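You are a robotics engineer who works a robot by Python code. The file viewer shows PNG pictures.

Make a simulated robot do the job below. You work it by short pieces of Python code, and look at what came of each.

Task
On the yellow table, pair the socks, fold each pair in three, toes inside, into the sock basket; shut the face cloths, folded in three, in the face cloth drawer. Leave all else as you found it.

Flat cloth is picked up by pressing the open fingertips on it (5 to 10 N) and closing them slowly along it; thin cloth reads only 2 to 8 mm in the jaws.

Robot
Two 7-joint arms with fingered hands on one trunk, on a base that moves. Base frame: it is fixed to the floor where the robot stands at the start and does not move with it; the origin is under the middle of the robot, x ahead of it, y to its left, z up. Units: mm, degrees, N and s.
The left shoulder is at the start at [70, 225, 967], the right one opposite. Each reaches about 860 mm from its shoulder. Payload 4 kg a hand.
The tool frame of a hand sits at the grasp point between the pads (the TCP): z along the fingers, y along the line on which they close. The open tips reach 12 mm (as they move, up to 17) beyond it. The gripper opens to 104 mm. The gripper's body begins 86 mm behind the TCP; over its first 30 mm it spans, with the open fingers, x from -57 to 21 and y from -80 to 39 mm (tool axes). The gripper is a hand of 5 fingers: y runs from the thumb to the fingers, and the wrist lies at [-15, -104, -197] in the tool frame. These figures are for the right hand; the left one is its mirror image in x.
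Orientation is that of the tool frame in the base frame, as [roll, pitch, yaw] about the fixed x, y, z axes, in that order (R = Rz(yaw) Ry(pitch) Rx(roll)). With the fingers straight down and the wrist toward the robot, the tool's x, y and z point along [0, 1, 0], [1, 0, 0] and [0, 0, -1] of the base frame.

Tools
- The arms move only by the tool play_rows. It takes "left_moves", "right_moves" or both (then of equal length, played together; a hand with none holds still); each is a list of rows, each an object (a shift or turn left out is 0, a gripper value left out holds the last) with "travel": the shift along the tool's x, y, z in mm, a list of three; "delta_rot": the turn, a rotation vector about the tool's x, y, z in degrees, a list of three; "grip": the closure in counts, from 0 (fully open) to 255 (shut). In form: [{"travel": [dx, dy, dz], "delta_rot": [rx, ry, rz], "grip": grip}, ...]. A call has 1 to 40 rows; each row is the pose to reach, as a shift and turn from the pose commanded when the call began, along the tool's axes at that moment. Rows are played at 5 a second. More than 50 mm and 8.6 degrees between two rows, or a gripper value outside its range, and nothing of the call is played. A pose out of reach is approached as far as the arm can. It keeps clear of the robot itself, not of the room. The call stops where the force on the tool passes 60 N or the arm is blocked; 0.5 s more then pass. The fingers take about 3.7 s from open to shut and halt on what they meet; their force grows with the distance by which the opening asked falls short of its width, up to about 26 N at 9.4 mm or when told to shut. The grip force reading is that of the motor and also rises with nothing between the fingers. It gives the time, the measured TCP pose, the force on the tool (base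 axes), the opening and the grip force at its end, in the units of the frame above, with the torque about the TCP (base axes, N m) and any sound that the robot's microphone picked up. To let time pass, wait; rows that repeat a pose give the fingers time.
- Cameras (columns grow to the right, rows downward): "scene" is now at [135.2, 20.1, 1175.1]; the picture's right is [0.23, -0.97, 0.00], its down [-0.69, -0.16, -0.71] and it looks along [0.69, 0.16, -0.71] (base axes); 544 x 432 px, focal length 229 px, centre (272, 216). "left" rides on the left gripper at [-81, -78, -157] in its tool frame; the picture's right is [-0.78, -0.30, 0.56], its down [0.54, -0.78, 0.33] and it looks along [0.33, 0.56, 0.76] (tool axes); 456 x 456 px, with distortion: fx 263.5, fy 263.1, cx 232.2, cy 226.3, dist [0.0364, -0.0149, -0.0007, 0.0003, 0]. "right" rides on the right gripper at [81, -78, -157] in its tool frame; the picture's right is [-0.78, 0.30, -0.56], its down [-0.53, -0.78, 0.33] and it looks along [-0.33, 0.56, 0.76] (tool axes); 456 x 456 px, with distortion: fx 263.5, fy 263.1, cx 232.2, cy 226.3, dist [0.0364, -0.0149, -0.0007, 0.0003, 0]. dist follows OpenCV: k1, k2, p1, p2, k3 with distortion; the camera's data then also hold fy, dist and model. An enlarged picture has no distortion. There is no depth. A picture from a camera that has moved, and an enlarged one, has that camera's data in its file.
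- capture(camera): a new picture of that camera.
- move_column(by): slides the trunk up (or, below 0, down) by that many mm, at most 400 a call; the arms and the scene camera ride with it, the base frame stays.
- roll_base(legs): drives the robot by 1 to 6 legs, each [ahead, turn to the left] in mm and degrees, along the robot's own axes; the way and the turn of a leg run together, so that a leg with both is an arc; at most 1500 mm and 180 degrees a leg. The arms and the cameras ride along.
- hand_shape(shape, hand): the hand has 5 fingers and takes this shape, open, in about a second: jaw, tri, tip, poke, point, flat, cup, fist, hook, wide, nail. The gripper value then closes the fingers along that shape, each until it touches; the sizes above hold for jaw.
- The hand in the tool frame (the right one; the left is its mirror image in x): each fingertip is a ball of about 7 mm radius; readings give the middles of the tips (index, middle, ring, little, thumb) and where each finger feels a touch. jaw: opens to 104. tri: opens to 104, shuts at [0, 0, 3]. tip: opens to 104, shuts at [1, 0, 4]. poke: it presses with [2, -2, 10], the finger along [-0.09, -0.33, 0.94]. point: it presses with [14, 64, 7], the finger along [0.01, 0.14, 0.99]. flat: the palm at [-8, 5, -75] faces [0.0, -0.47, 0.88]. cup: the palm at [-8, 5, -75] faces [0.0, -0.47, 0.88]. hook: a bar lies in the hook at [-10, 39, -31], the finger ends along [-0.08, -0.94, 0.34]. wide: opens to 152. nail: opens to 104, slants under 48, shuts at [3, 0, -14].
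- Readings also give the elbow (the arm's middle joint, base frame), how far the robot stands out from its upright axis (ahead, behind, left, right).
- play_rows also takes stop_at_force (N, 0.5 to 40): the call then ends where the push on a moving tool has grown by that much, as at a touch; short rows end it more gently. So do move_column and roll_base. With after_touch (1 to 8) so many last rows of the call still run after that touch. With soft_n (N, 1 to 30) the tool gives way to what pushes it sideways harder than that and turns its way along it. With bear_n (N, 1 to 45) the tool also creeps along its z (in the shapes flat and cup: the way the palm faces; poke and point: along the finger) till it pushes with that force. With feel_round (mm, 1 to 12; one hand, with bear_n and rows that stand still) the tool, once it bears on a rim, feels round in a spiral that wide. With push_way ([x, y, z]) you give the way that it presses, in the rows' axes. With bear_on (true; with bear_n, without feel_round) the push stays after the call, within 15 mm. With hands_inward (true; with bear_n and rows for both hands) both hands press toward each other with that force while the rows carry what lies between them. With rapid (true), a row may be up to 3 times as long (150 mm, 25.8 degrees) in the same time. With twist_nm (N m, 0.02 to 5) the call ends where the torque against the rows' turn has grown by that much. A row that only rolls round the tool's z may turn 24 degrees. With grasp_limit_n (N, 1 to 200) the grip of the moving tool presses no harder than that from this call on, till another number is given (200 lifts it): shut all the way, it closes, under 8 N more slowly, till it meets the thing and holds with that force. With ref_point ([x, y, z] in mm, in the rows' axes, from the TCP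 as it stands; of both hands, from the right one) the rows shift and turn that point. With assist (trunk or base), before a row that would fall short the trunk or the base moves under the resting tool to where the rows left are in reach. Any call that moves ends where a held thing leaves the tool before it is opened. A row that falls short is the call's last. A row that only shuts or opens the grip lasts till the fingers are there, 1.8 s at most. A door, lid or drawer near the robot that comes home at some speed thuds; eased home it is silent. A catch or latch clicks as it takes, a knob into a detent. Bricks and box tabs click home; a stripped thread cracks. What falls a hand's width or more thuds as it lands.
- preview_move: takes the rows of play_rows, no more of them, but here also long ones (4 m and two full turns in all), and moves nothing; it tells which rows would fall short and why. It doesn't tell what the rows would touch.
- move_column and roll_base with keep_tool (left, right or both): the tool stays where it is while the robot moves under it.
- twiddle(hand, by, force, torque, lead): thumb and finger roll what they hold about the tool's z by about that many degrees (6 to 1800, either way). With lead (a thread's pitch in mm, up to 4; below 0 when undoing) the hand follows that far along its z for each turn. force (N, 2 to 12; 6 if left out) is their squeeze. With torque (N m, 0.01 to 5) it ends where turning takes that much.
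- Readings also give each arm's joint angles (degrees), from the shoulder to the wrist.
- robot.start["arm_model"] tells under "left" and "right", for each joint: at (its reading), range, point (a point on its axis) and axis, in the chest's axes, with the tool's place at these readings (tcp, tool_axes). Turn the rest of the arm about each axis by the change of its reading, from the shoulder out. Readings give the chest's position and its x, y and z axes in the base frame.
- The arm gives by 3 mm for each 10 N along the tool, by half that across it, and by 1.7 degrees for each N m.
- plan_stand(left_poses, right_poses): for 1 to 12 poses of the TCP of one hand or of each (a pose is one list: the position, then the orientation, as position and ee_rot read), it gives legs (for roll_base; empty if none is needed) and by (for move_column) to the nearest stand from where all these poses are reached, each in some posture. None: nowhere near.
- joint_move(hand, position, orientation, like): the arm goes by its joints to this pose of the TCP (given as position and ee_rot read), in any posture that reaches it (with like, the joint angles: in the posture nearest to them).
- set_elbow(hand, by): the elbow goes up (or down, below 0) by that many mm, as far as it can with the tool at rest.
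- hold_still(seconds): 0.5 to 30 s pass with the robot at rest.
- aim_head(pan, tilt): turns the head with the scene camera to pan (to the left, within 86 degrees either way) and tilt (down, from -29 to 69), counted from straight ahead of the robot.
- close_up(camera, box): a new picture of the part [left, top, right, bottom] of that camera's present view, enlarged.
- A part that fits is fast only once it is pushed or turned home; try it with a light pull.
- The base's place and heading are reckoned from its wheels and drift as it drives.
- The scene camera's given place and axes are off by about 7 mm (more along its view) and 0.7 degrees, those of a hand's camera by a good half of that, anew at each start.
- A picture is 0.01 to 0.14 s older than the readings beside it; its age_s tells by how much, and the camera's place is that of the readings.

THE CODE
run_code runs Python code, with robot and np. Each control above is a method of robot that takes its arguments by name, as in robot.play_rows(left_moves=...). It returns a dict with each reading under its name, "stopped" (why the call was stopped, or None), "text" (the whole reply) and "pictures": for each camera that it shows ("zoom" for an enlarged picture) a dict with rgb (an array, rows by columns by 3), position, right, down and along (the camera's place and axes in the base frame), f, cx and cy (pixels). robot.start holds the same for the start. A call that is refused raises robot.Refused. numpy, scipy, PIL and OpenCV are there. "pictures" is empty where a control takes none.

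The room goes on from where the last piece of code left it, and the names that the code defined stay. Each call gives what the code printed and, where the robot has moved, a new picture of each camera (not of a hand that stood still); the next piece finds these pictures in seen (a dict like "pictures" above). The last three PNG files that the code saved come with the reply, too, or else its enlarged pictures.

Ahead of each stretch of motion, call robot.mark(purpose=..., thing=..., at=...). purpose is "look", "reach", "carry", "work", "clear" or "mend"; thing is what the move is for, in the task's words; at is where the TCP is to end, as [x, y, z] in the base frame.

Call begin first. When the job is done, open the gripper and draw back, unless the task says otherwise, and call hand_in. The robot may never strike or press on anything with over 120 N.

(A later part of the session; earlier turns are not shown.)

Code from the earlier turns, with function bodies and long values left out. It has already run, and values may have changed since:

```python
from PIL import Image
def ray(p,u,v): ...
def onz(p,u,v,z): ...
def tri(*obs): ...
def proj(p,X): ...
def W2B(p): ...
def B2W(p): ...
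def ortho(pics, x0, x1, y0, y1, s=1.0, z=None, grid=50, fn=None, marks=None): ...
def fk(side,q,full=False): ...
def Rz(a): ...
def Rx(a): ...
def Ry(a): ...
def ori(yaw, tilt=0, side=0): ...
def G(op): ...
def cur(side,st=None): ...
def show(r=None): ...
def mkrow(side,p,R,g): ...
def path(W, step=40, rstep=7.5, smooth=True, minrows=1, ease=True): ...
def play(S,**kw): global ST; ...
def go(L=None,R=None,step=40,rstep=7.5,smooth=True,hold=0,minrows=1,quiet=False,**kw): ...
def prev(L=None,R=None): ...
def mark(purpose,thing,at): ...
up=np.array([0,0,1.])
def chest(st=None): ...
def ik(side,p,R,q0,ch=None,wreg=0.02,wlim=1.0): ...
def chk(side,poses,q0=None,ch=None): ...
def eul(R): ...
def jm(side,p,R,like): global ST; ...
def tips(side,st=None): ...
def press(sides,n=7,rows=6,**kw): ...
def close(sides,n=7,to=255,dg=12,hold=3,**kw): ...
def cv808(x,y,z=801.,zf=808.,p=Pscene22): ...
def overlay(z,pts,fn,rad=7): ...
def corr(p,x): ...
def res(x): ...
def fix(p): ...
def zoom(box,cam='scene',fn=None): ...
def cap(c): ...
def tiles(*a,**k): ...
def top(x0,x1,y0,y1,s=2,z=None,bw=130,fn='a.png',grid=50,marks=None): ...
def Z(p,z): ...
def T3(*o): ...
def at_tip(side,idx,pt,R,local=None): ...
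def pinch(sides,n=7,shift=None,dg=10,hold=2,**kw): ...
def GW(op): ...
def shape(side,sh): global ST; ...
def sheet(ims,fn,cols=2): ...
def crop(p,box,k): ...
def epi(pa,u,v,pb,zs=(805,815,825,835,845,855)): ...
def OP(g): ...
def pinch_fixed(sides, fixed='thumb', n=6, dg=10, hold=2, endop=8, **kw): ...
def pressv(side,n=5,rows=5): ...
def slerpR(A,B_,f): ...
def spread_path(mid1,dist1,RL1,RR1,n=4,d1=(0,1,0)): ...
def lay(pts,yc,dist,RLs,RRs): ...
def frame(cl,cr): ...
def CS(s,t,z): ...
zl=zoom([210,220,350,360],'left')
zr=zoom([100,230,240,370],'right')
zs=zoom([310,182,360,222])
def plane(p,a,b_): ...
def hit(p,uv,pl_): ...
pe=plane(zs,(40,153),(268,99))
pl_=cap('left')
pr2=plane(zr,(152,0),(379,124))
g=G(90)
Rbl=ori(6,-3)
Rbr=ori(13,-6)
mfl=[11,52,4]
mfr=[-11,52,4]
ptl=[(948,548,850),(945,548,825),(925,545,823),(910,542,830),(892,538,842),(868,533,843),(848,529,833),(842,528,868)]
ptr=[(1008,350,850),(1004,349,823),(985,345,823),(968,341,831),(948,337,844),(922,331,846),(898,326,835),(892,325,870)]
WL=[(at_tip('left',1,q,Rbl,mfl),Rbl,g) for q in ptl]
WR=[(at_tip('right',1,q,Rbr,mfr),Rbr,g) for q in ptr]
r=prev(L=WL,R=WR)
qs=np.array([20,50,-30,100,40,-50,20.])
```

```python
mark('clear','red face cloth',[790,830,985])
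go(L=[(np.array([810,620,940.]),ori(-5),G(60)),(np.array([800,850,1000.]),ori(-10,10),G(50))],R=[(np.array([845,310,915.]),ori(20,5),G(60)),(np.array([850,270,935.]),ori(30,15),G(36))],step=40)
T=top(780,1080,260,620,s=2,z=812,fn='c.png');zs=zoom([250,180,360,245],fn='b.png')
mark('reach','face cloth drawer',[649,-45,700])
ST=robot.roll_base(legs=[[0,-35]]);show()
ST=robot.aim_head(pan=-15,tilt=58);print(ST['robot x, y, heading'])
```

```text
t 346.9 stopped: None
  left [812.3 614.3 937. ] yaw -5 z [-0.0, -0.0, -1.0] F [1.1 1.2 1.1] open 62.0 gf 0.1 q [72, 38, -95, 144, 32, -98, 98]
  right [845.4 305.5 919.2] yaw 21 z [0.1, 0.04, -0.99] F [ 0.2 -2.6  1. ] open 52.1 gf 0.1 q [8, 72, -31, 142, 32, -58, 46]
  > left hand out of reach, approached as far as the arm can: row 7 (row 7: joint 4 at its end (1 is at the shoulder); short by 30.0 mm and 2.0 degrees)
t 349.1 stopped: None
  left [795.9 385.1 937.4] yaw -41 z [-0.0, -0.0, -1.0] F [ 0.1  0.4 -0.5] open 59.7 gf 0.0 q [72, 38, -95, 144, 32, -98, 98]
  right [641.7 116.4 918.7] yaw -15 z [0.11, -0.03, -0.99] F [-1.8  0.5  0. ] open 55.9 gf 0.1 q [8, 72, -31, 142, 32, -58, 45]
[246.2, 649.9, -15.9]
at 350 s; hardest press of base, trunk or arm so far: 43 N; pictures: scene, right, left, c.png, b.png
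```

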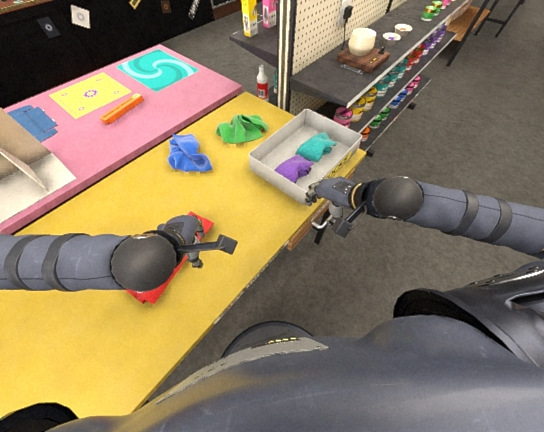

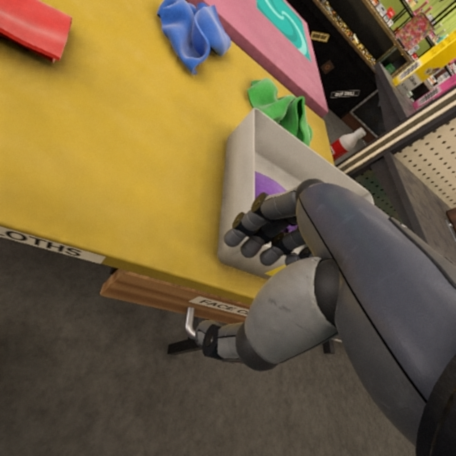

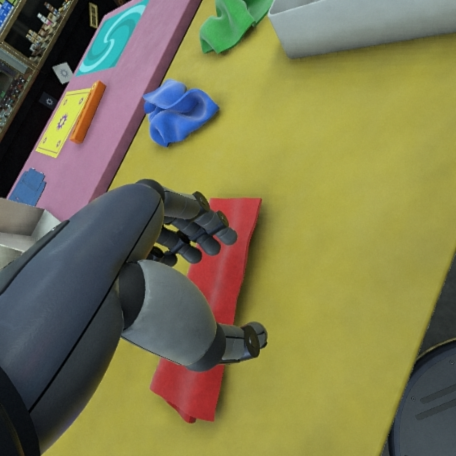

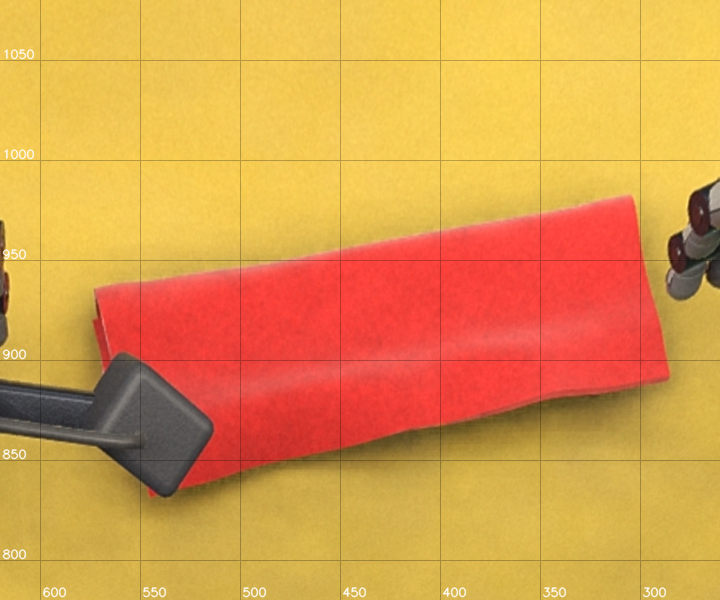

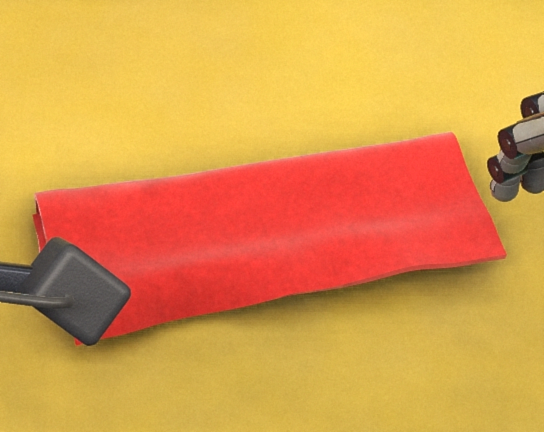

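```python
ps=cap('scene');print('strip corners now',B2W(onz(seen['left'],262,198,815)),B2W(onz(seen['left'],150,388,815)),B2W(onz(seen['right'],72,18,815)))
RR=ori(0,48);bar=np.array([649,-45,700.])
WR=[(np.array([590,30,860.]),ori(-6,25),G(36)),(bar+[-62,0,55],RR,G(34))]
WL=[(np.array([900,520,960.]),ori(-40,5),G(50)),(np.array([960,700,985.]),ori(-35,10),G(50))]
r=prev(L=WL+[WL[-1]]*3,R=WR+[(bar,RR),(bar-[160,0,0],RR),(bar-[330,0,0],RR)])
if 'fall short' not in r['text']:
    go(L=WL,R=WR,step=35)
    zr=zoom([60,130,340,410],'right','a.png')
    ortho(cap('right'),560,760,-180,80,s=3,grid=20,z=700,fn='b.png',marks=[bar])
```

```text
strip corners now [890.2 285.3 815. ] [935.9 574.8 815. ] [976.6 307.5 815. ]
left hand would fall short: row 1, 2, 3, 4, 5 (row 1: joint 4 at its end (1 is at the shoulder); short by 170.0 mm and 5.0 degrees; another posture of the arm reaches the last pose; with assist the robot looks for a place from which the rows are in reach)
right hand would fall short: row 5 (row 5: joint 4 at its end (1 is at the shoulder); short by 12.0 mm and 0.0 degrees; the last pose is in reach with the trunk moved by -100.0 mm; with assist the robot looks for a place from which the rows are in reach)
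left fingertips at the last pose, as now bent (base frame): [[703.0, 966.0, 988.0], [708.0, 982.0, 988.0], [712.0, 997.0, 992.0], [716.0, 1012.0, 1004.0], [635.0, 991.0, 976.0]]
right fingertips at the last pose, as now bent (base frame): [[337.0, 79.0, 724.0], [342.0, 63.0, 724.0], [346.0, 47.0, 728.0], [344.0, 30.0, 737.0], [293.0, 58.0, 672.0]]
at 350 s; hardest press of base, trunk or arm so far: 43 N; pictures: scene
```

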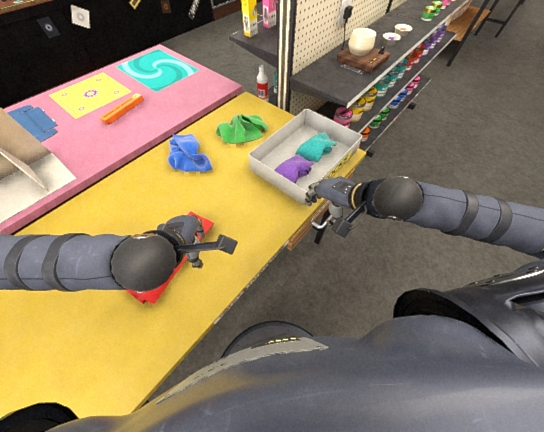

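```python
WL=[(np.array([960,450,955.]),ori(-40,5),G(50)),(np.array([1060,620,985.]),ori(-35,10),G(50))]
r=prev(L=WL+[WL[-1]]*3,R=WR+[(bar,RR),(bar-[160,0,0],RR),(bar-[300,0,0],RR)])
if 'fall short' not in r['text']:
    go(L=WL,R=WR,step=35)
    zr=zoom([60,130,340,410],'right','a.png')
    ortho(cap('right'),560,760,-180,80,s=3,grid=20,z=700,fn='b.png',marks=[bar])
```

```text
every row is in reach
left fingertips at the last pose, as now bent (base frame): [[824.0, 924.0, 988.0], [829.0, 940.0, 988.0], [833.0, 955.0, 992.0], [837.0, 970.0, 1004.0], [756.0, 949.0, 976.0]]
right fingertips at the last pose, as now bent (base frame): [[365.0, 89.0, 724.0], [371.0, 73.0, 724.0], [374.0, 57.0, 728.0], [372.0, 40.0, 737.0], [321.0, 68.0, 672.0]]
t 353.0 stopped: None
  left [1008.9  502.4  966. ] yaw -38 z [0.1, -0.07, -0.99] F [1.7 0.3 1.9] open 49.3 gf 0.0 q [76, 82, -90, 132, 40, -56, 63]
  right [588.   10.6 839.1] yaw -5 z [0.51, -0.04, -0.86] F [-1.3  2.3  0.7] open 35.0 gf 0.1 q [0, 88, -54, 112, -108, -25, 172]
  > right hand out of reach, approached as far as the arm can: row 8 (row 8: joint 7 at its end (1 is at the shoulder); short by 19.0 mm and 4.0 degrees)
at 353 s; hardest press of base, trunk or arm so far: 43 N; pictures: scene, right, left, a.png, b.png
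```

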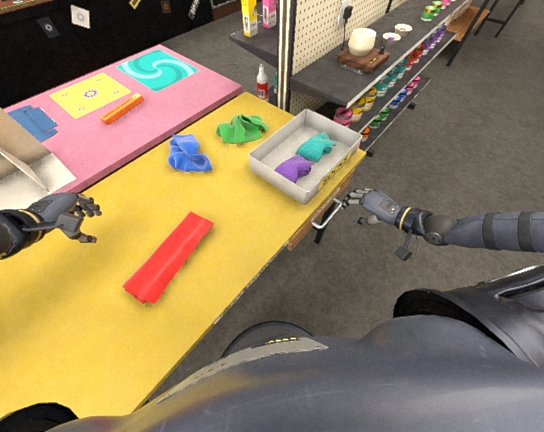

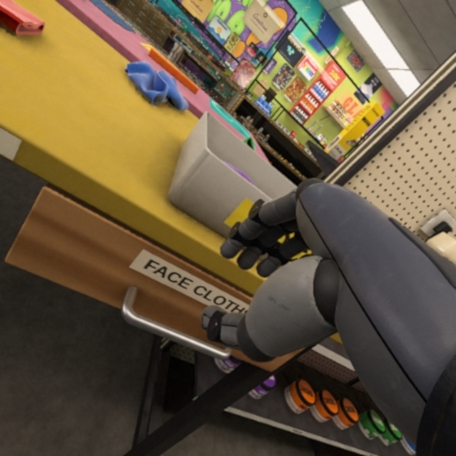

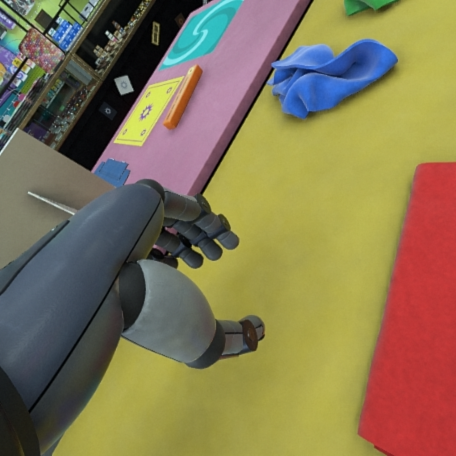

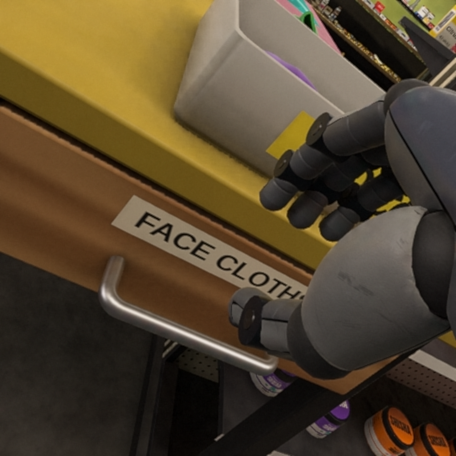

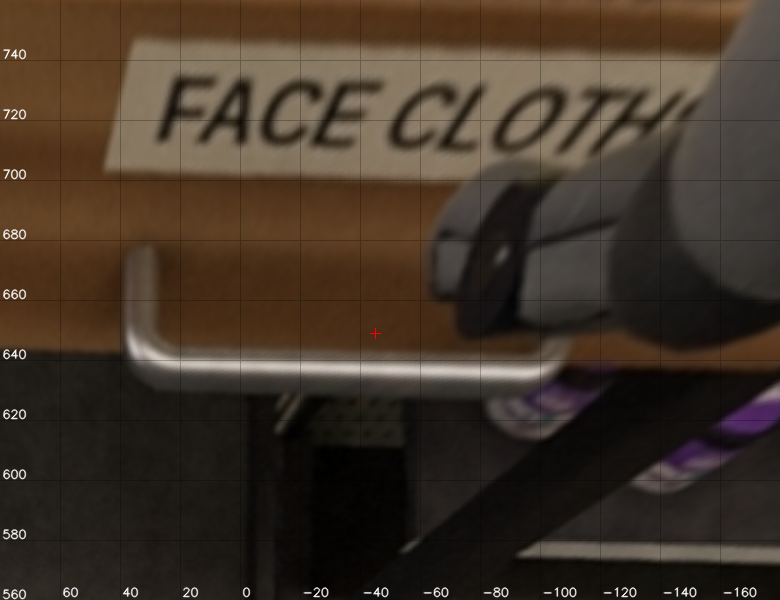

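```python
zs=zoom([290,180,370,244]);zr=zoom([100,260,260,420],'right');sheet([zs['rgb'],zr['rgb']],'a.png')
def simjm(side,q1,n=10):
    q0=np.array(ST[side+'_joint angles']);c,Rc=chest()
    for f in np.linspace(0,1,n+1):
        P,Rt,pts,_=fk(side,q0+(np.array(q1)-q0)*f,True);P=Rc@P+c;Rt=Rc@Rt
        sx=1 if side=='right' else -1
        box=np.array([[sx*x,y,z] for x in (-58,24) for y in (-45,50) for z in (-60,10)]+[[sx*81,-78,-157]])@Rt.T+P
        print('%.1f'%f,np.round(P),'maxX %.0f minZ %.0f'%(box[:,0].max(),box[:,2].min()),'elbow',np.round(Rc@pts[3]+c))
pre=np.array([560,-40,755.]);q1,e,m,_=ik('right',pre,RR,np.array([0,70,-50,85,40,40,20.]));print(q1,e,m)
simjm('right',q1)
```

```text
[ -0.7  66.1 -52.8  71.4  33.2  57.6  21.9] 0.007157341781459432 57.43893163855482
0.0 [588.  10. 839.] maxX 638 minZ 808 elbow [ 195.   28. 1191.]
0.1 [561. -20. 793.] maxX 614 minZ 766 elbow [ 196.   28. 1179.]
0.2 [530. -31. 753.] maxX 584 minZ 732 elbow [ 197.   30. 1166.]
0.3 [503. -27. 721.] maxX 556 minZ 707 elbow [ 198.   32. 1153.]
0.4 [486. -12. 699.] maxX 538 minZ 687 elbow [ 199.   34. 1141.]
0.5 [481.   7. 688.] maxX 532 minZ 670 elbow [ 201.   37. 1128.]
0.6 [489.  22. 687.] maxX 542 minZ 661 elbow [ 203.   40. 1116.]
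0.7 [506.  29. 695.] maxX 563 minZ 661 elbow [ 205.   43. 1104.]
0.8 [528.  22. 711.] maxX 586 minZ 670 elbow [ 208.   47. 1092.]
0.9 [548.  -1. 731.] maxX 601 minZ 689 elbow [ 211.   52. 1080.]
1.0 [560. -40. 755.] maxX 601 minZ 715 elbow [ 213.   56. 1069.]
at 353 s; hardest press of base, trunk or arm so far: 43 N; pictures: a.png
```

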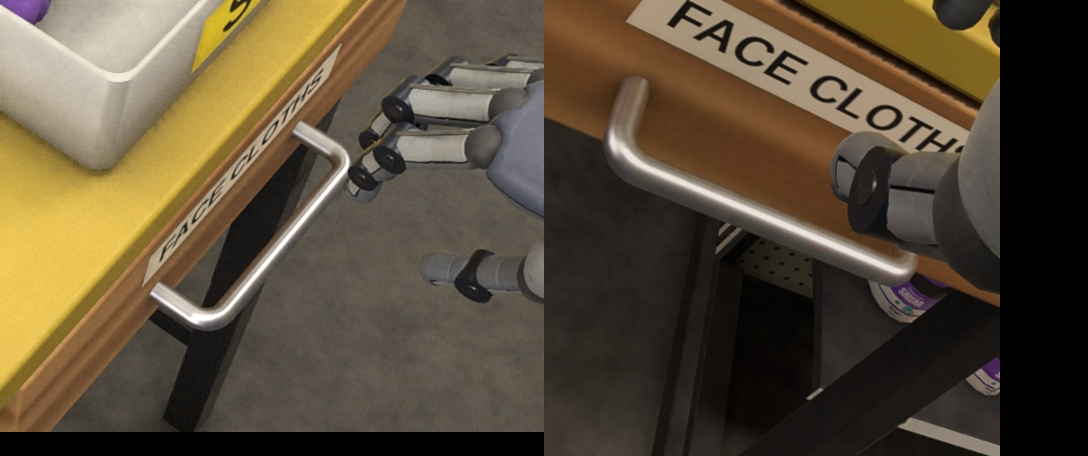

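```python
T3((zs,155,288),(zr,93,82));a_=T3((zs,342,162),(zr,362,266));b_=T3((zs,208,320),(zr,80,160))
pb=plane(zs,(235,299),(330,182));print(hit(zr,(130,188),pb),hit(zr,(320,262),pb))
pre=np.array([575,-38,738.]);q1,e,m,_=ik('right',pre,RR,q1)
jm('right',pre,RR,q1)
zs=zoom([290,180,370,244]);zr=cap('right');sheet([zs['rgb'],zr['rgb']],'a.png')
```

```text
[681.   30.6 694.8] [1.1, 1.1]
[ 646.1 -109.3  692.1] [0.4, 0.4]
[649.3  24.7 687.4] [0.9, 0.9]
[645.5   3.1 686.6] [645.3 -90.8 685.9]
t 357.2 stopped: None
  left [1008.8  502.7  966.1] yaw -38 z [0.1, -0.07, -0.99] F [1.8 0.1 0.3] open 49.3 gf 0.0 q [76, 82, -90, 132, 40, -56, 63]
  right [575.3 -37.4 738.3] yaw 0 z [0.74, 0.0, -0.67] F [-0.7  0.5  0.8] open 35.0 gf 0.0 q [1, 62, -52, 68, 30, 57, 24]
at 357 s; hardest press of base, trunk or arm so far: 43 N; pictures: scene, right, a.png
```

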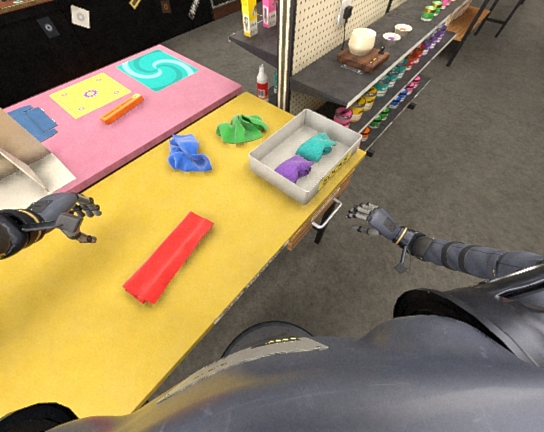

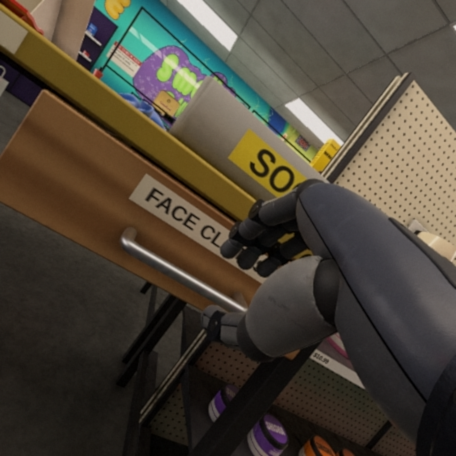

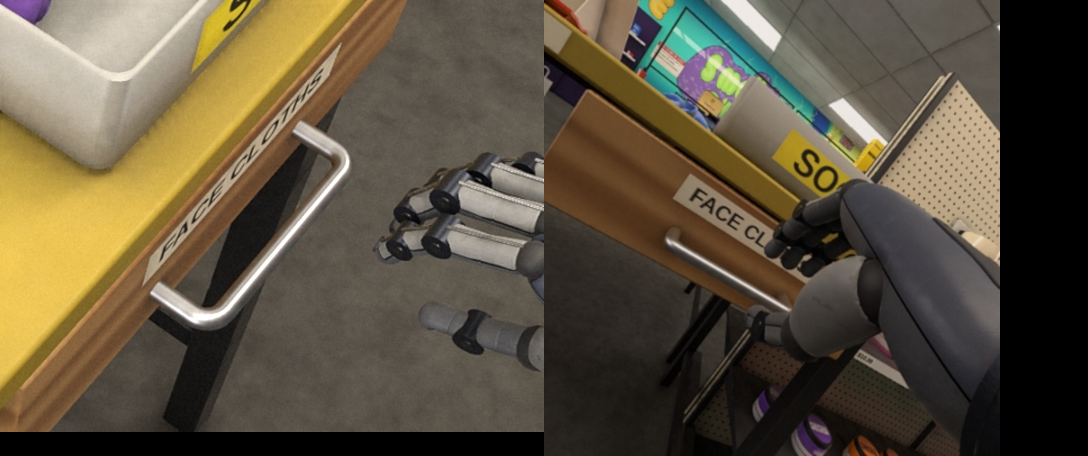

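```python
zr=zoom([110,215,260,365],'right')
im=zr['rgb'].astype(float).mean(2)
# centre of the bright bar in two columns
for u_ in (130,320):
    col=im[:,u_];print(u_,[int(v) for v in np.where((col>95))[0] if 60<v<330][::4])
Image.fromarray(zr['rgb']).save('a.png')
print(hit(seen['right'],(150,258),pb),hit(seen['right'],(220,299),pb))
```

```text
130 [119, 123, 127, 131, 135]
320 [61, 80, 84, 96, 100, 104, 108, 112, 116, 231, 235, 239, 243]
[644.5   5.3 693.2] [644.4 -77.7 691.5]
at 357 s; hardest press of base, trunk or arm so far: 43 N; pictures: a.png
```

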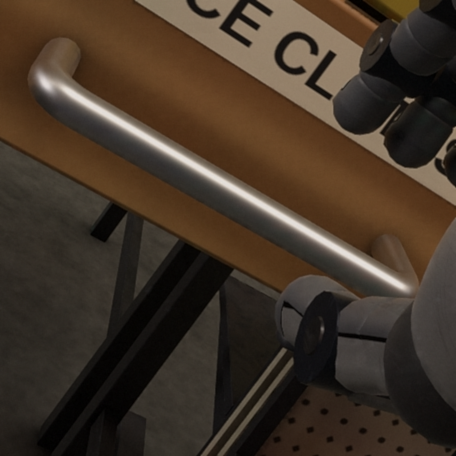

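```python
bar=np.array([644.5,-32,691.]);gp=bar+4*RR[:,2]
go(R=[(gp-35*RR[:,2],RR,G(34)),(gp,RR,G(34))],step=16,quiet=True)
r=close(['right'],n=0,dg=16,hold=2,grasp_limit_n=25)
if 5<ST['right_opening']<22:
    p,R=cur('right');pH0=p.copy()
    mark('work','face cloth drawer',p-[300,0,0])
    go(R=[(p-[300,0,0],R)],step=10,soft_n=10,stop_at_force=22)
    print(ST['text'][:300])
```

```text
t 362.0 stopped: None
  left [1009.   502.2  965.9] yaw -38 z [0.1, -0.07, -0.99] F [ 1.3 -1.3 -1.1] open 49.3 gf 0.1 q [76, 82, -90, 132, 40, -56, 63]
  right [647.5 -33.3 685.7] yaw -0 z [0.74, -0.0, -0.67] F [ 1.9  0.8 -1.8] open 4.3 gf 25.0 q [12, 47, -56, 52, 22, 56, 27]
  > right_touch: [[8.0, 8.3, -5.1], [-8.4, 5.4, -2.7], [-26.9, 8.0, -7.0], [-41.1, 10.3, -12.0], [2.2, 0.4, -7.6]]
at 362 s; hardest press of base, trunk or arm so far: 43 N; pictures: scene, right
```

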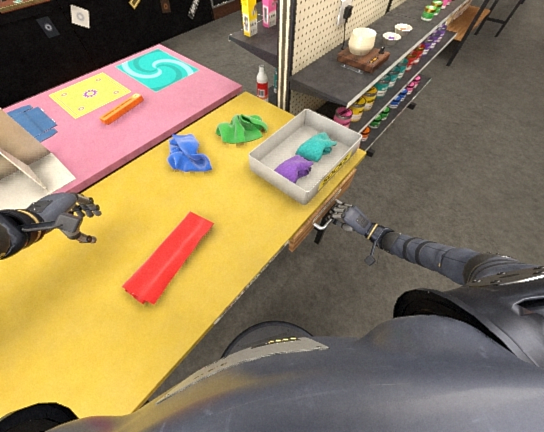

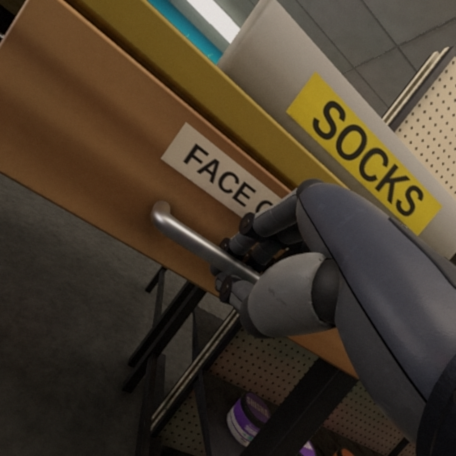

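```python
p,R=cur('right');pH0=p.copy()
mark('work','face cloth drawer',p-[300,0,0])
go(R=[(p-[300,0,0],R)],step=10,soft_n=10,stop_at_force=22)
print(ST['text'][:200])
```

```text
t 374.5 stopped: None
  left [1008.5  502.4  966. ] yaw -38 z [0.1, -0.07, -0.99] F [ 0.9 -0.1  0.7] open 49.3 gf 0.1 q [76, 82, -90, 132, 40, -56, 63]
  right [349.7 -29.9 684.7] yaw 1 z [0.73, 0.01, -0.68] F [ 2.   2.7 -4.2] open 0.0 gf 24.4 q [-7, 50, -52, 20, 24, 99, 31]
  > right_touch: [[10.1, 9.0, -13.0], -, [-27.6, 6.4, -11.3], [-43.5, 8.0, -13.8], [1.7, -1.5, -7.3]]
clock: 374.5
left_position: [781.5, 811.6, 966.0]
left_ee_rot: [173.2, -0.3, 71.4]
left_ft_force: [0.9, 0.2, 0.7]
left_wrist_torque: [-0.11, 0.01, -0.04]
left_opening: 49.3
left_grasp_force: 0.1
left_
at 375 s; hardest press of base, trunk or arm so far: 43 N; pictures: scene, right
```

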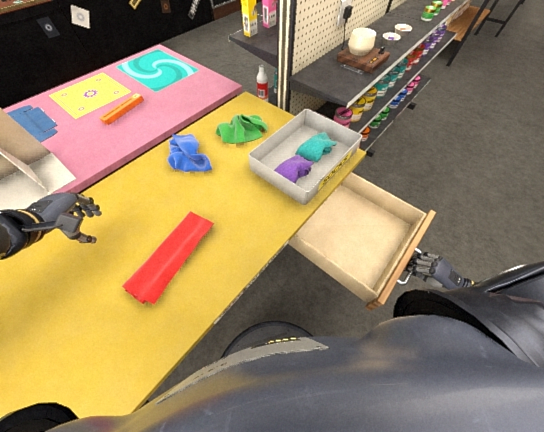

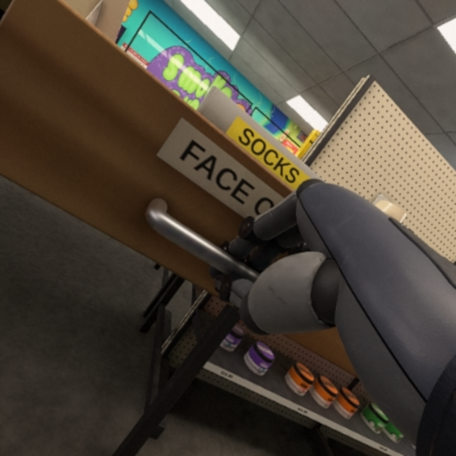

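```python
p,R=cur('right');R2=ori(0,36)
barp=p-6*R[:,2]
e=barp-[40,0,0]+6*R2[:,2]
r=prev(R=[(e,R2)])
if 'fall short' not in r['text']:
    go(R=[(e,R2)],step=8,rstep=2.5,stop_at_force=15)
    p,R=cur('right')
    mark('clear','face cloth drawer',p+[-20,20,110])
    go(R=[(p,R,G(34)),(p-45*R[:,2],R,G(36)),(p+[-15,25,125],ori(-5,25),G(50))],step=25,smooth=False)
    zs=zoom([280,160,460,320],fn='a.png')
    ortho(zs,280,760,-300,200,s=1.6,z=752,fn='b.png')
```

```text
every row is in reach
right fingertips at the last pose, as now bent (base frame): [[302.0, 83.0, 687.0], [302.0, 63.0, 687.0], [310.0, 48.0, 690.0], [316.0, 33.0, 706.0], [298.0, 73.0, 687.0]]
t 376.8 stopped: None
  left [1008.3  502.   966.2] yaw -38 z [0.1, -0.07, -0.99] F [ 1.1 -0.8  0.7] open 49.3 gf 0.0 q [76, 82, -90, 132, 40, -56, 63]
  right [308.1 -30.4 683.4] yaw -0 z [0.58, 0.0, -0.81] F [ 2.2  4.6 -5. ] open 0.0 gf 25.1 q [-19, 61, -51, 39, 28, 84, 26]
  > right_touch: [[8.9, 8.8, -13.2], -, [-27.9, 5.6, -10.1], [-43.1, 7.5, -13.2], [1.1, -0.7, -6.5]]
t 381.5 stopped: None
  left [1008.4  503.1  966.1] yaw -38 z [0.1, -0.07, -0.99] F [0.3 0.3 0.2] open 49.3 gf 0.0 q [76, 82, -90, 132, 40, -56, 63]
  right [290.9  -7.  812.5] yaw -5 z [0.42, -0.04, -0.91] F [-0.2  0.7  1. ] open 49.3 gf 0.0 q [-46, 100, -59, 88, 66, 80, 2]
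at 382 s; hardest press of base, trunk or arm so far: 43 N; pictures: scene, right, a.png, b.png
```

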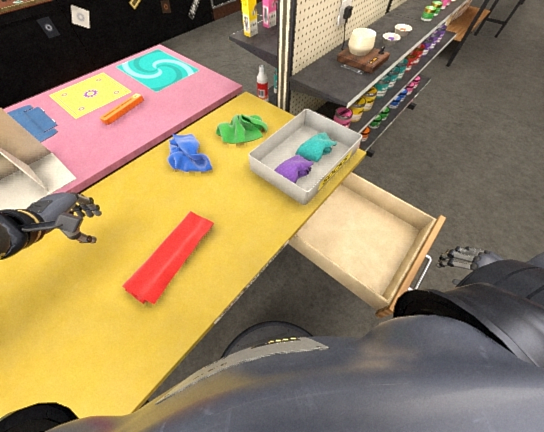

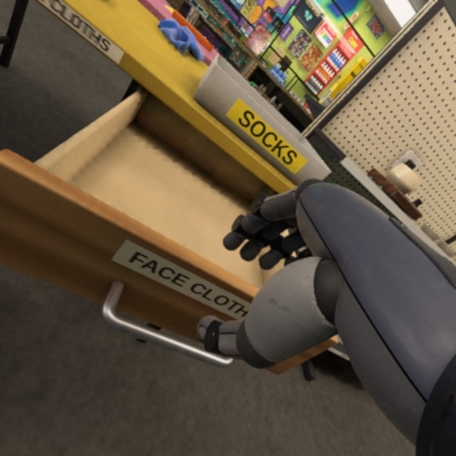

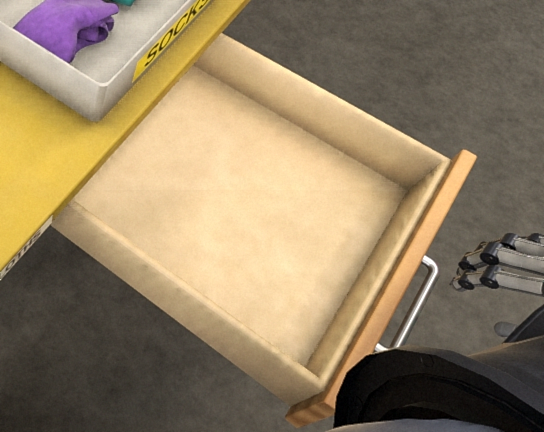

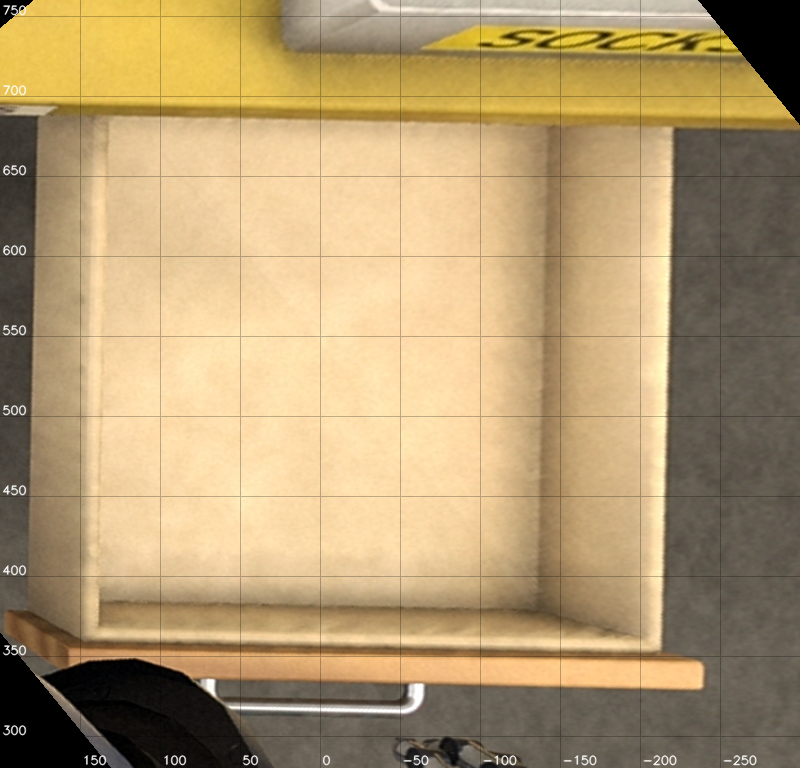

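```python
mark('reach','red face cloth',[910,432,810])
WL=[(np.array([1090,690,1000.]),ori(-35,10),G(50))];WR=[(np.array([450,-30,930.]),ori(-5,15),G(90))]
r=prev(L=WL,R=WR)
if 'fall short' not in r['text']: go(L=WL,R=WR,step=40)
T=top(780,1080,260,620,s=2,z=812,fn='c.png')
RR=ori(10);pre=np.array([908,432,885.])
for seed in ([50,20,-70,95,30,-60,50],[40,5,-50,95,30,-70,30]):
    q1,e,m,el=ik('right',pre,RR,np.array(seed,float));print(q1,e,m,el)
    simjm('right',q1)
```

```text
every row is in reach
left fingertips at the last pose, as now bent (base frame): [[825.0, 1001.0, 1001.0], [829.0, 1017.0, 1001.0], [834.0, 1032.0, 1005.0], [838.0, 1047.0, 1017.0], [765.0, 1023.0, 990.0]]
right fingertips at the last pose, as now bent (base frame): [[464.0, 137.0, 934.0], [468.0, 121.0, 934.0], [472.0, 104.0, 938.0], [475.0, 90.0, 950.0], [405.0, 115.0, 918.0]]
t 383.6 stopped: None
  left [1089.8  689.5  999.3] yaw -35 z [0.14, -0.11, -0.98] F [-0.5  0.9  1.5] open 49.4 gf 0.0 q [75, 109, -87, 117, 76, -31, 17]
  right [450.4 -29.6 929.7] yaw -5 z [0.26, -0.02, -0.97] F [0.3 0.8 0.4] open 91.7 gf 0.0 q [-35, 136, -54, 118, 80, 60, 9]
[ 56.   -0.5 -80.8  94.9  30.6 -73.8  45.1] 0.004462893805243149 22.514034214727786 [ 613.2  161.4 1035.7]
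0.0 [450. -30. 930.] maxX 503 minZ 909 elbow [ 347.   25. 1395.]
0.1 [424. -17. 880.] maxX 479 minZ 855 elbow [ 273.   22. 1357.]
0.2 [425.  14. 823.] maxX 481 minZ 794 elbow [ 219.   23. 1298.]
0.3 [455.  57. 768.] maxX 511 minZ 736 elbow [ 193.   28. 1226.]
0.4 [510. 108. 726.] maxX 566 minZ 691 elbow [ 196.   34. 1149.]
0.5 [582. 164. 702.] maxX 637 minZ 665 elbow [ 230.   41. 1078.]
0.6 [662. 220. 700.] maxX 716 minZ 661 elbow [ 290.   50. 1022.]
0.7 [741. 276. 720.] maxX 794 minZ 683 elbow [368.  64. 989.]
0.8 [812. 330. 760.] maxX 868 minZ 728 elbow [455.  86. 981.]
0.9 [869. 381. 816.] maxX 929 minZ 793 elbow [540. 118. 998.]
1.0 [908. 432. 885.] maxX 967 minZ 875 elbow [ 613.  161. 1036.]
[ 42.5  -4.3 -67.5  94.9  20.8 -80.3  31.4] 0.004503193189763395 18.667423392035534 [586.1 206.3 981.1]
0.0 [450. -30. 930.] maxX 503 minZ 909 elbow [ 347.   25. 1395.]
0.1 [425. -11. 874.] maxX 479 minZ 851 elbow [ 275.   19. 1354.]
0.2 [426.  23. 815.] maxX 481 minZ 788 elbow [ 221.   21. 1293.]
0.3 [452.  66. 759.] maxX 507 minZ 730 elbow [ 193.   27. 1219.]
0.4 [502. 116. 714.] maxX 557 minZ 683 elbow [ 193.   38. 1140.]
0.5 [570. 168. 686.] maxX 624 minZ 656 elbow [ 222.   52. 1066.]
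0.6 [649. 220. 681.] maxX 701 minZ 650 elbow [ 275.   70. 1005.]
0.7 [730. 273. 700.] maxX 782 minZ 670 elbow [347.  93. 963.]
0.8 [806. 325. 742.] maxX 863 minZ 716 elbow [430. 122. 946.]
0.9 [867. 378. 805.] maxX 927 minZ 786 elbow [512. 160. 952.]
1.0 [908. 432. 885.] maxX 967 minZ 875 elbow [586. 206. 981.]
at 384 s; hardest press of base, trunk or arm so far: 43 N; pictures: scene, right, left, c.png
```

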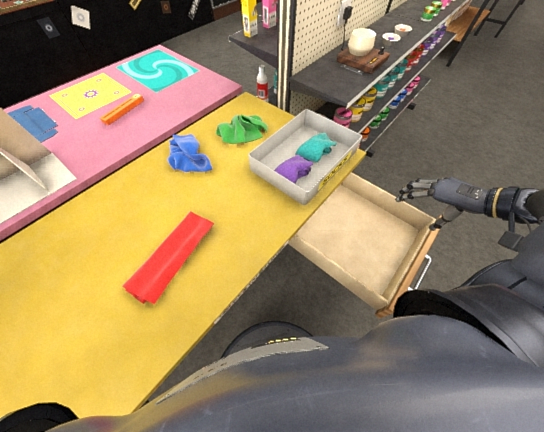

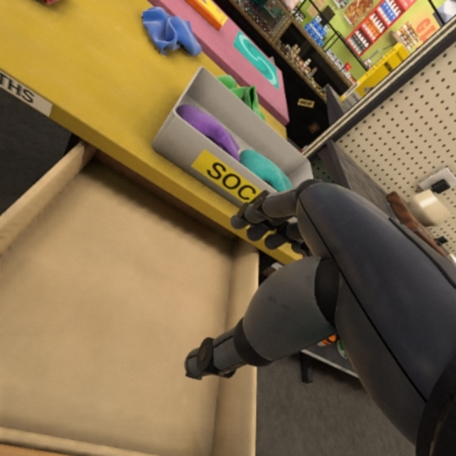

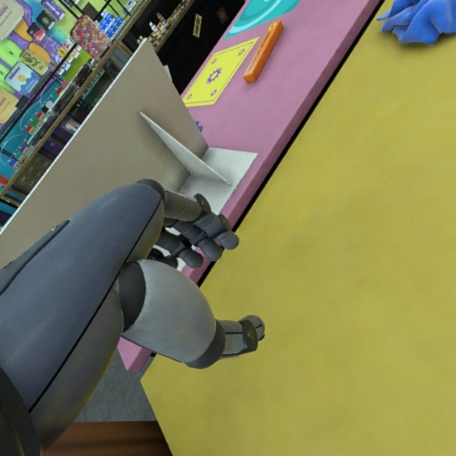

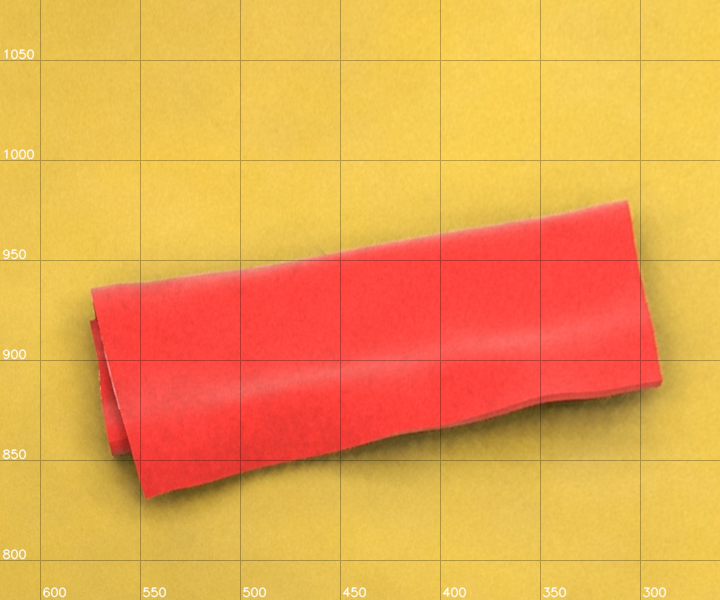

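```python
def jm_eval(side,q1,n=12):
    q0=np.array(ST[side+'_joint angles']);c,Rc=chest();Ps=np.array([Rc@fk(side,q0+(np.array(q1)-q0)*f)[0]+c for f in np.linspace(0,1,n+1)])
    return Ps[:,2].min(),np.linalg.norm(np.diff(Ps,axis=0),axis=1).sum()/np.linalg.norm(Ps[-1]-Ps[0])
for P_ in ([560,20,950],[620,60,950],[680,120,950]):
    for yw,tl in ((-10,0),(-25,0),(-10,-10)):
        for seed in ([10,125,-50,120,80,-20,15],[40,110,-70,120,80,-20,15]):
            q1,e,m,el=ik('right',P_,ori(yw,tl),np.array(seed,float),wreg=0.2,wlim=.3)
            print(P_,yw,tl,np.round(q1).astype(int),'e%.1f'%e,'minz %.0f ratio %.2f'%jm_eval('right',q1))
```

```text
[560, 20, 950] -10 0 [ 13 107 -39 132  73 -23  20] e0.8 minz 910 ratio 1.15
[560, 20, 950] -10 0 [ 42 101 -63 132  74 -33  14] e0.5 minz 912 ratio 1.17
[560, 20, 950] -25 0 [ 22 104 -46 136  53 -35  49] e2.3 minz 903 ratio 1.37
[560, 20, 950] -25 0 [ 46 100 -66 136  55 -40  43] e1.9 minz 905 ratio 1.34
[560, 20, 950] -10 -10 [-11 115 -16 129  83 -27  20] e1.5 minz 901 ratio 1.26
[560, 20, 950] -10 -10 [ 46  94 -60 129  78 -51  14] e1.0 minz 896 ratio 1.38
[620, 60, 950] -10 0 [ 25  86 -40 134  61 -48  29] e1.8 minz 884 ratio 1.25
[620, 60, 950] -10 0 [ 48  87 -63 134  60 -47  30] e1.4 minz 889 ratio 1.24
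[620, 60, 950] -25 0 [ 26  83 -40 138  48 -59  51] e2.4 minz 874 ratio 1.41
[620, 60, 950] -25 0 [ 48  85 -63 138  48 -57  53] e2.1 minz 879 ratio 1.39
[620, 60, 950] -10 -10 [-32 129   4 130  70 -22  48] e2.8 minz 901 ratio 1.13
[620, 60, 950] -10 -10 [ 55  80 -65 130  68 -62  27] e1.4 minz 874 ratio 1.35
[680, 120, 950] -10 0 [-49 127  25 136  39 -34  80] e4.1 minz 883 ratio 1.21
[680, 120, 950] -10 0 [ 54  70 -67 136  50 -62  44] e2.0 minz 860 ratio 1.30
[680, 120, 950] -25 0 [-51 132  27 138  36 -46 101] e4.1 minz 877 ratio 1.24
[680, 120, 950] -25 0 [ 53  65 -66 139  41 -75  62] e2.6 minz 847 ratio 1.42
[680, 120, 950] -10 -10 [-45 141  21 130  61 -27  72] e3.6 minz 900 ratio 1.06
[680, 120, 950] -10 -10 [ 63  64 -71 131  60 -72  41] e1.9 minz 849 ratio 1.35
at 384 s; hardest press of base, trunk or arm so far: 43 N; pictures: none, as the robot has not moved
```

```python
P_=np.array([580,15,950.]);q1,e,m,el=ik('right',P_,ori(-10),np.array([30,104,-52,130,73,-28,18.]),wreg=.1,wlim=.3);print(q1,jm_eval('right',q1))
jm('right',P_,ori(-10),q1)
shape('right','wide')
RR=ori(10.5);bP=np.array([909,437,810.])
WR=[(np.array([760,150,950.]),ori(0),GW(140)),(np.array([890,350,915.]),ori(8),GW(128)),(bP+50*up,RR,GW(126))]
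Rd=ori(-90);slot=np.array([530,-142,690.])
r=prev(R=WR+[(bP,RR),(bP+120*up,RR),(np.array([800,170,960.]),ori(-35)),(np.array([560,-60,900.]),ori(-80)),(slot+130*up,Rd),(slot,Rd)])
if 'row 1' not in r['text'] and 'row 2' not in r['text'] and 'row 3' not in r['text']:
    go(R=WR,step=40)
    ortho(cap('right'),800,1020,320,560,s=3,z=812,fn='b.png',marks=tips('right'),grid=20)
```

```text
[ 30.2  97.8 -49.4 129.6  72.3 -35.1  17. ] (np.float64(903.5653588614346), np.float64(1.1752410626388141))
t 386.4 stopped: None
  left [1090.1  689.5  999.2] yaw -35 z [0.14, -0.1, -0.98] F [ 0.2 -0.3  2.6] open 49.4 gf 0.0 q [75, 109, -87, 117, 76, -32, 18]
  right [579.4  14.9 949.6] yaw -10 z [-0.01, 0.0, -1.0] F [-1.5  0.1  0.9] open 91.8 gf 0.1 q [29, 98, -48, 130, 73, -35, 17]
every row is in reach
right fingertips at the last pose, as now bent (base frame): [[582.0, -31.0, 704.0], [565.0, -35.0, 701.0], [551.0, -42.0, 705.0], [531.0, -41.0, 724.0], [521.0, 123.0, 704.0]]
t 391.0 stopped: None
  left [1090.2  689.6  998.6] yaw -35 z [0.14, -0.1, -0.98] F [ 0.  -1.1 -0.5] open 49.4 gf 0.1 q [75, 109, -87, 117, 76, -31, 18]
  right [909.5 437.3 861.3] yaw 11 z [0.0, -0.0, -1.0] F [0.7 0.6 1.8] open 126.3 gf 0.1 q [49, -2, -77, 93, 25, -73, 40]
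at 391 s; hardest press of base, trunk or arm so far: 43 N; pictures: scene, right, b.png
```

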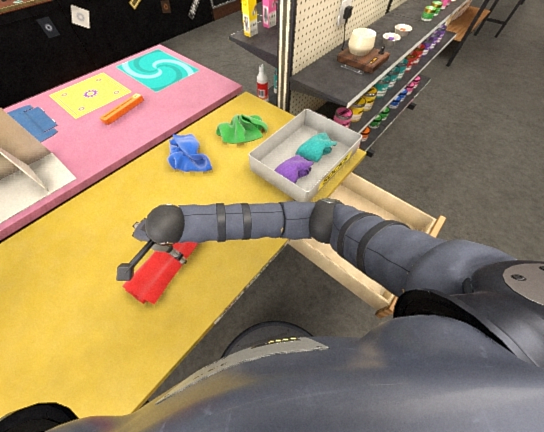

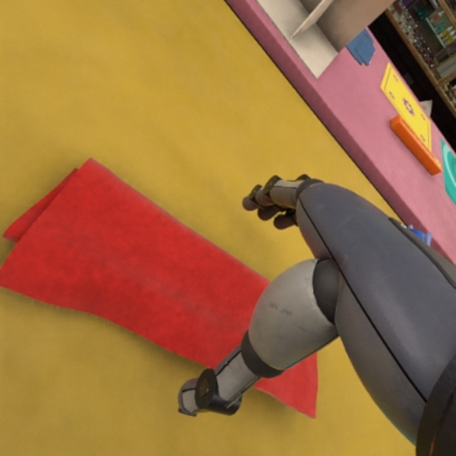

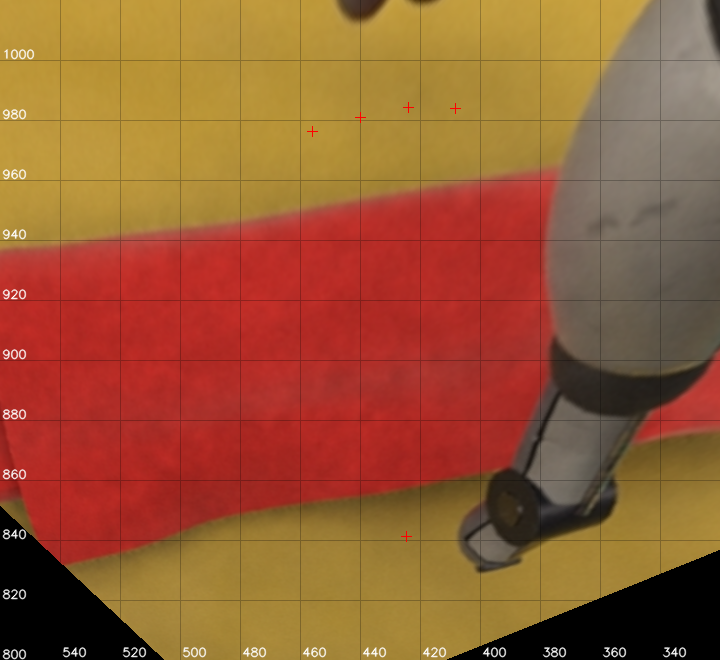

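```python
bP=np.array([906,437,809.])
go(R=[(bP+25*up,RR,GW(122)),(bP,RR,GW(120))],step=16,quiet=True)
r=press(['right'],rows=3,n=3)
r=close(['right'],n=3,to=GW(38),dg=10,hold=1)
mark('carry','red face cloth',slot)
p,R=cur('right')
go(R=[(p+30*up,R),(p+[-5,-10,85],R)],step=14,hold=1)
zoom([110,170,260,290],fn='a.png')
```

```text
t 393.3 stopped: None
  left [1090.2  689.6  998.8] yaw -35 z [0.14, -0.1, -0.98] F [ 0.5 -0.6  0. ] open 49.4 gf 0.1 q [75, 109, -87, 117, 76, -31, 18]
  right [906.2 437.1 808.6] yaw 11 z [0.0, -0.0, -1.0] F [0.4 1.  1.6] open 120.6 gf 0.1 q [45, -1, -80, 88, 21, -67, 39]
t 400.2 stopped: None
  left [1090.1  689.6  998.9] yaw -35 z [0.14, -0.1, -0.98] F [0.2 0.3 1.4] open 49.4 gf 0.1 q [75, 109, -87, 117, 76, -31, 18]
  right [906.1 437.5 812.4] yaw 11 z [0.0, 0.0, -1.0] F [0.3 0.8 3.7] open 37.6 gf 0.1 q [45, -1, -80, 88, 21, -67, 39]
  > right_touch: [[9.8, 26.9, 12.7], [-7.3, 24.1, 12.9], -, -, -]
t 402.2 stopped: None
  left [1090.2  689.6  998.8] yaw -35 z [0.14, -0.1, -0.98] F [0.2 0.3 1.5] open 49.4 gf 0.0 q [75, 109, -87, 117, 76, -31, 18]
  right [900.7 426.7 896.9] yaw 11 z [0.0, -0.0, -1.0] F [ 0.5 -0.7 -0.4] open 38.4 gf 0.0 q [50, 0, -74, 98, 27, -79, 39]
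at 402 s; hardest press of base, trunk or arm so far: 43 N; pictures: scene, right, a.png
```

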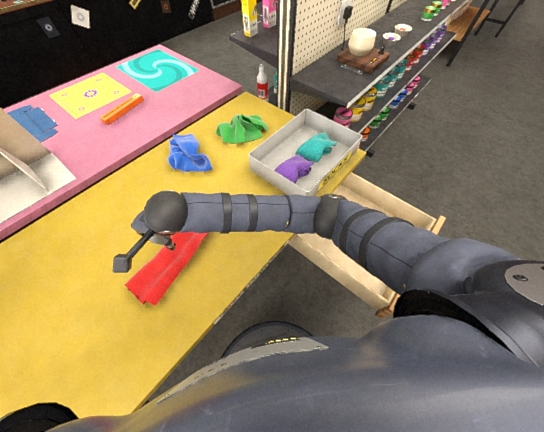

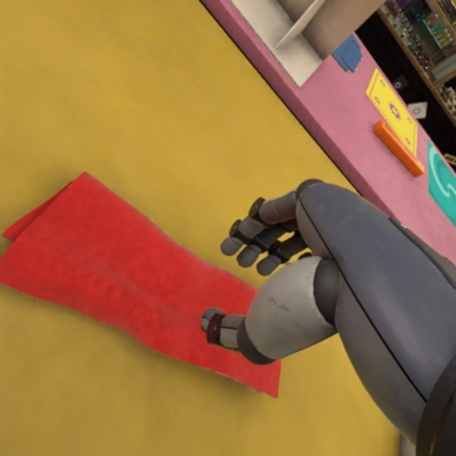

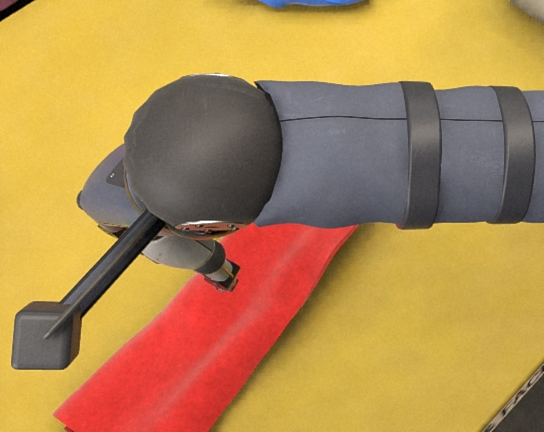

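```python
mark('mend','red face cloth',bP)
ortho(seen['right'],800,1020,320,560,s=3,z=814,fn='b.png',grid=20)
bP=np.array([904,437,809.])
go(R=[(bP+55*up,RR,GW(118)),(bP+25*up,RR,GW(118)),(bP,RR,GW(116))],step=18,quiet=True)
r=press(['right'],rows=3,n=3)
r=close(['right'],n=3,to=255,dg=12,hold=2,grasp_limit_n=8)
print(ST['right_fingertips'])
zoom([60,130,340,410],'right','a.png')
```

```text
t 406.1 stopped: None
  left [1090.1  689.6  998.8] yaw -35 z [0.14, -0.1, -0.98] F [0.3 0.3 1.5] open 49.4 gf 0.1 q [75, 109, -87, 117, 76, -31, 18]
  right [904.2 437.6 808.4] yaw 10 z [-0.0, 0.0, -1.0] F [0.5 0.9 2.1] open 114.0 gf 0.0 q [44, -1, -79, 88, 21, -67, 39]
t 411.4 stopped: None
  left [1090.   689.6  998.8] yaw -35 z [0.14, -0.1, -0.98] F [0.3 0.2 1.4] open 49.4 gf 0.0 q [75, 109, -87, 117, 76, -31, 18]
  right [904.2 437.9 811.8] yaw 10 z [-0.0, 0.0, -1.0] F [0.6 0.4 3.5] open 21.5 gf 7.8 q [44, -1, -79, 89, 21, -68, 39]
  > right_touch: [[10.0, 13.5, 12.2], -, -, -, -]
[[6.0, 11.5, 3.2], [-10.4, 17.8, 3.8], [-26.7, 12.8, 0.4], [-42.1, 14.9, -12.2], [0.3, -16.6, 1.9]]
at 412 s; hardest press of base, trunk or arm so far: 43 N; pictures: scene, right, b.png, a.png
```

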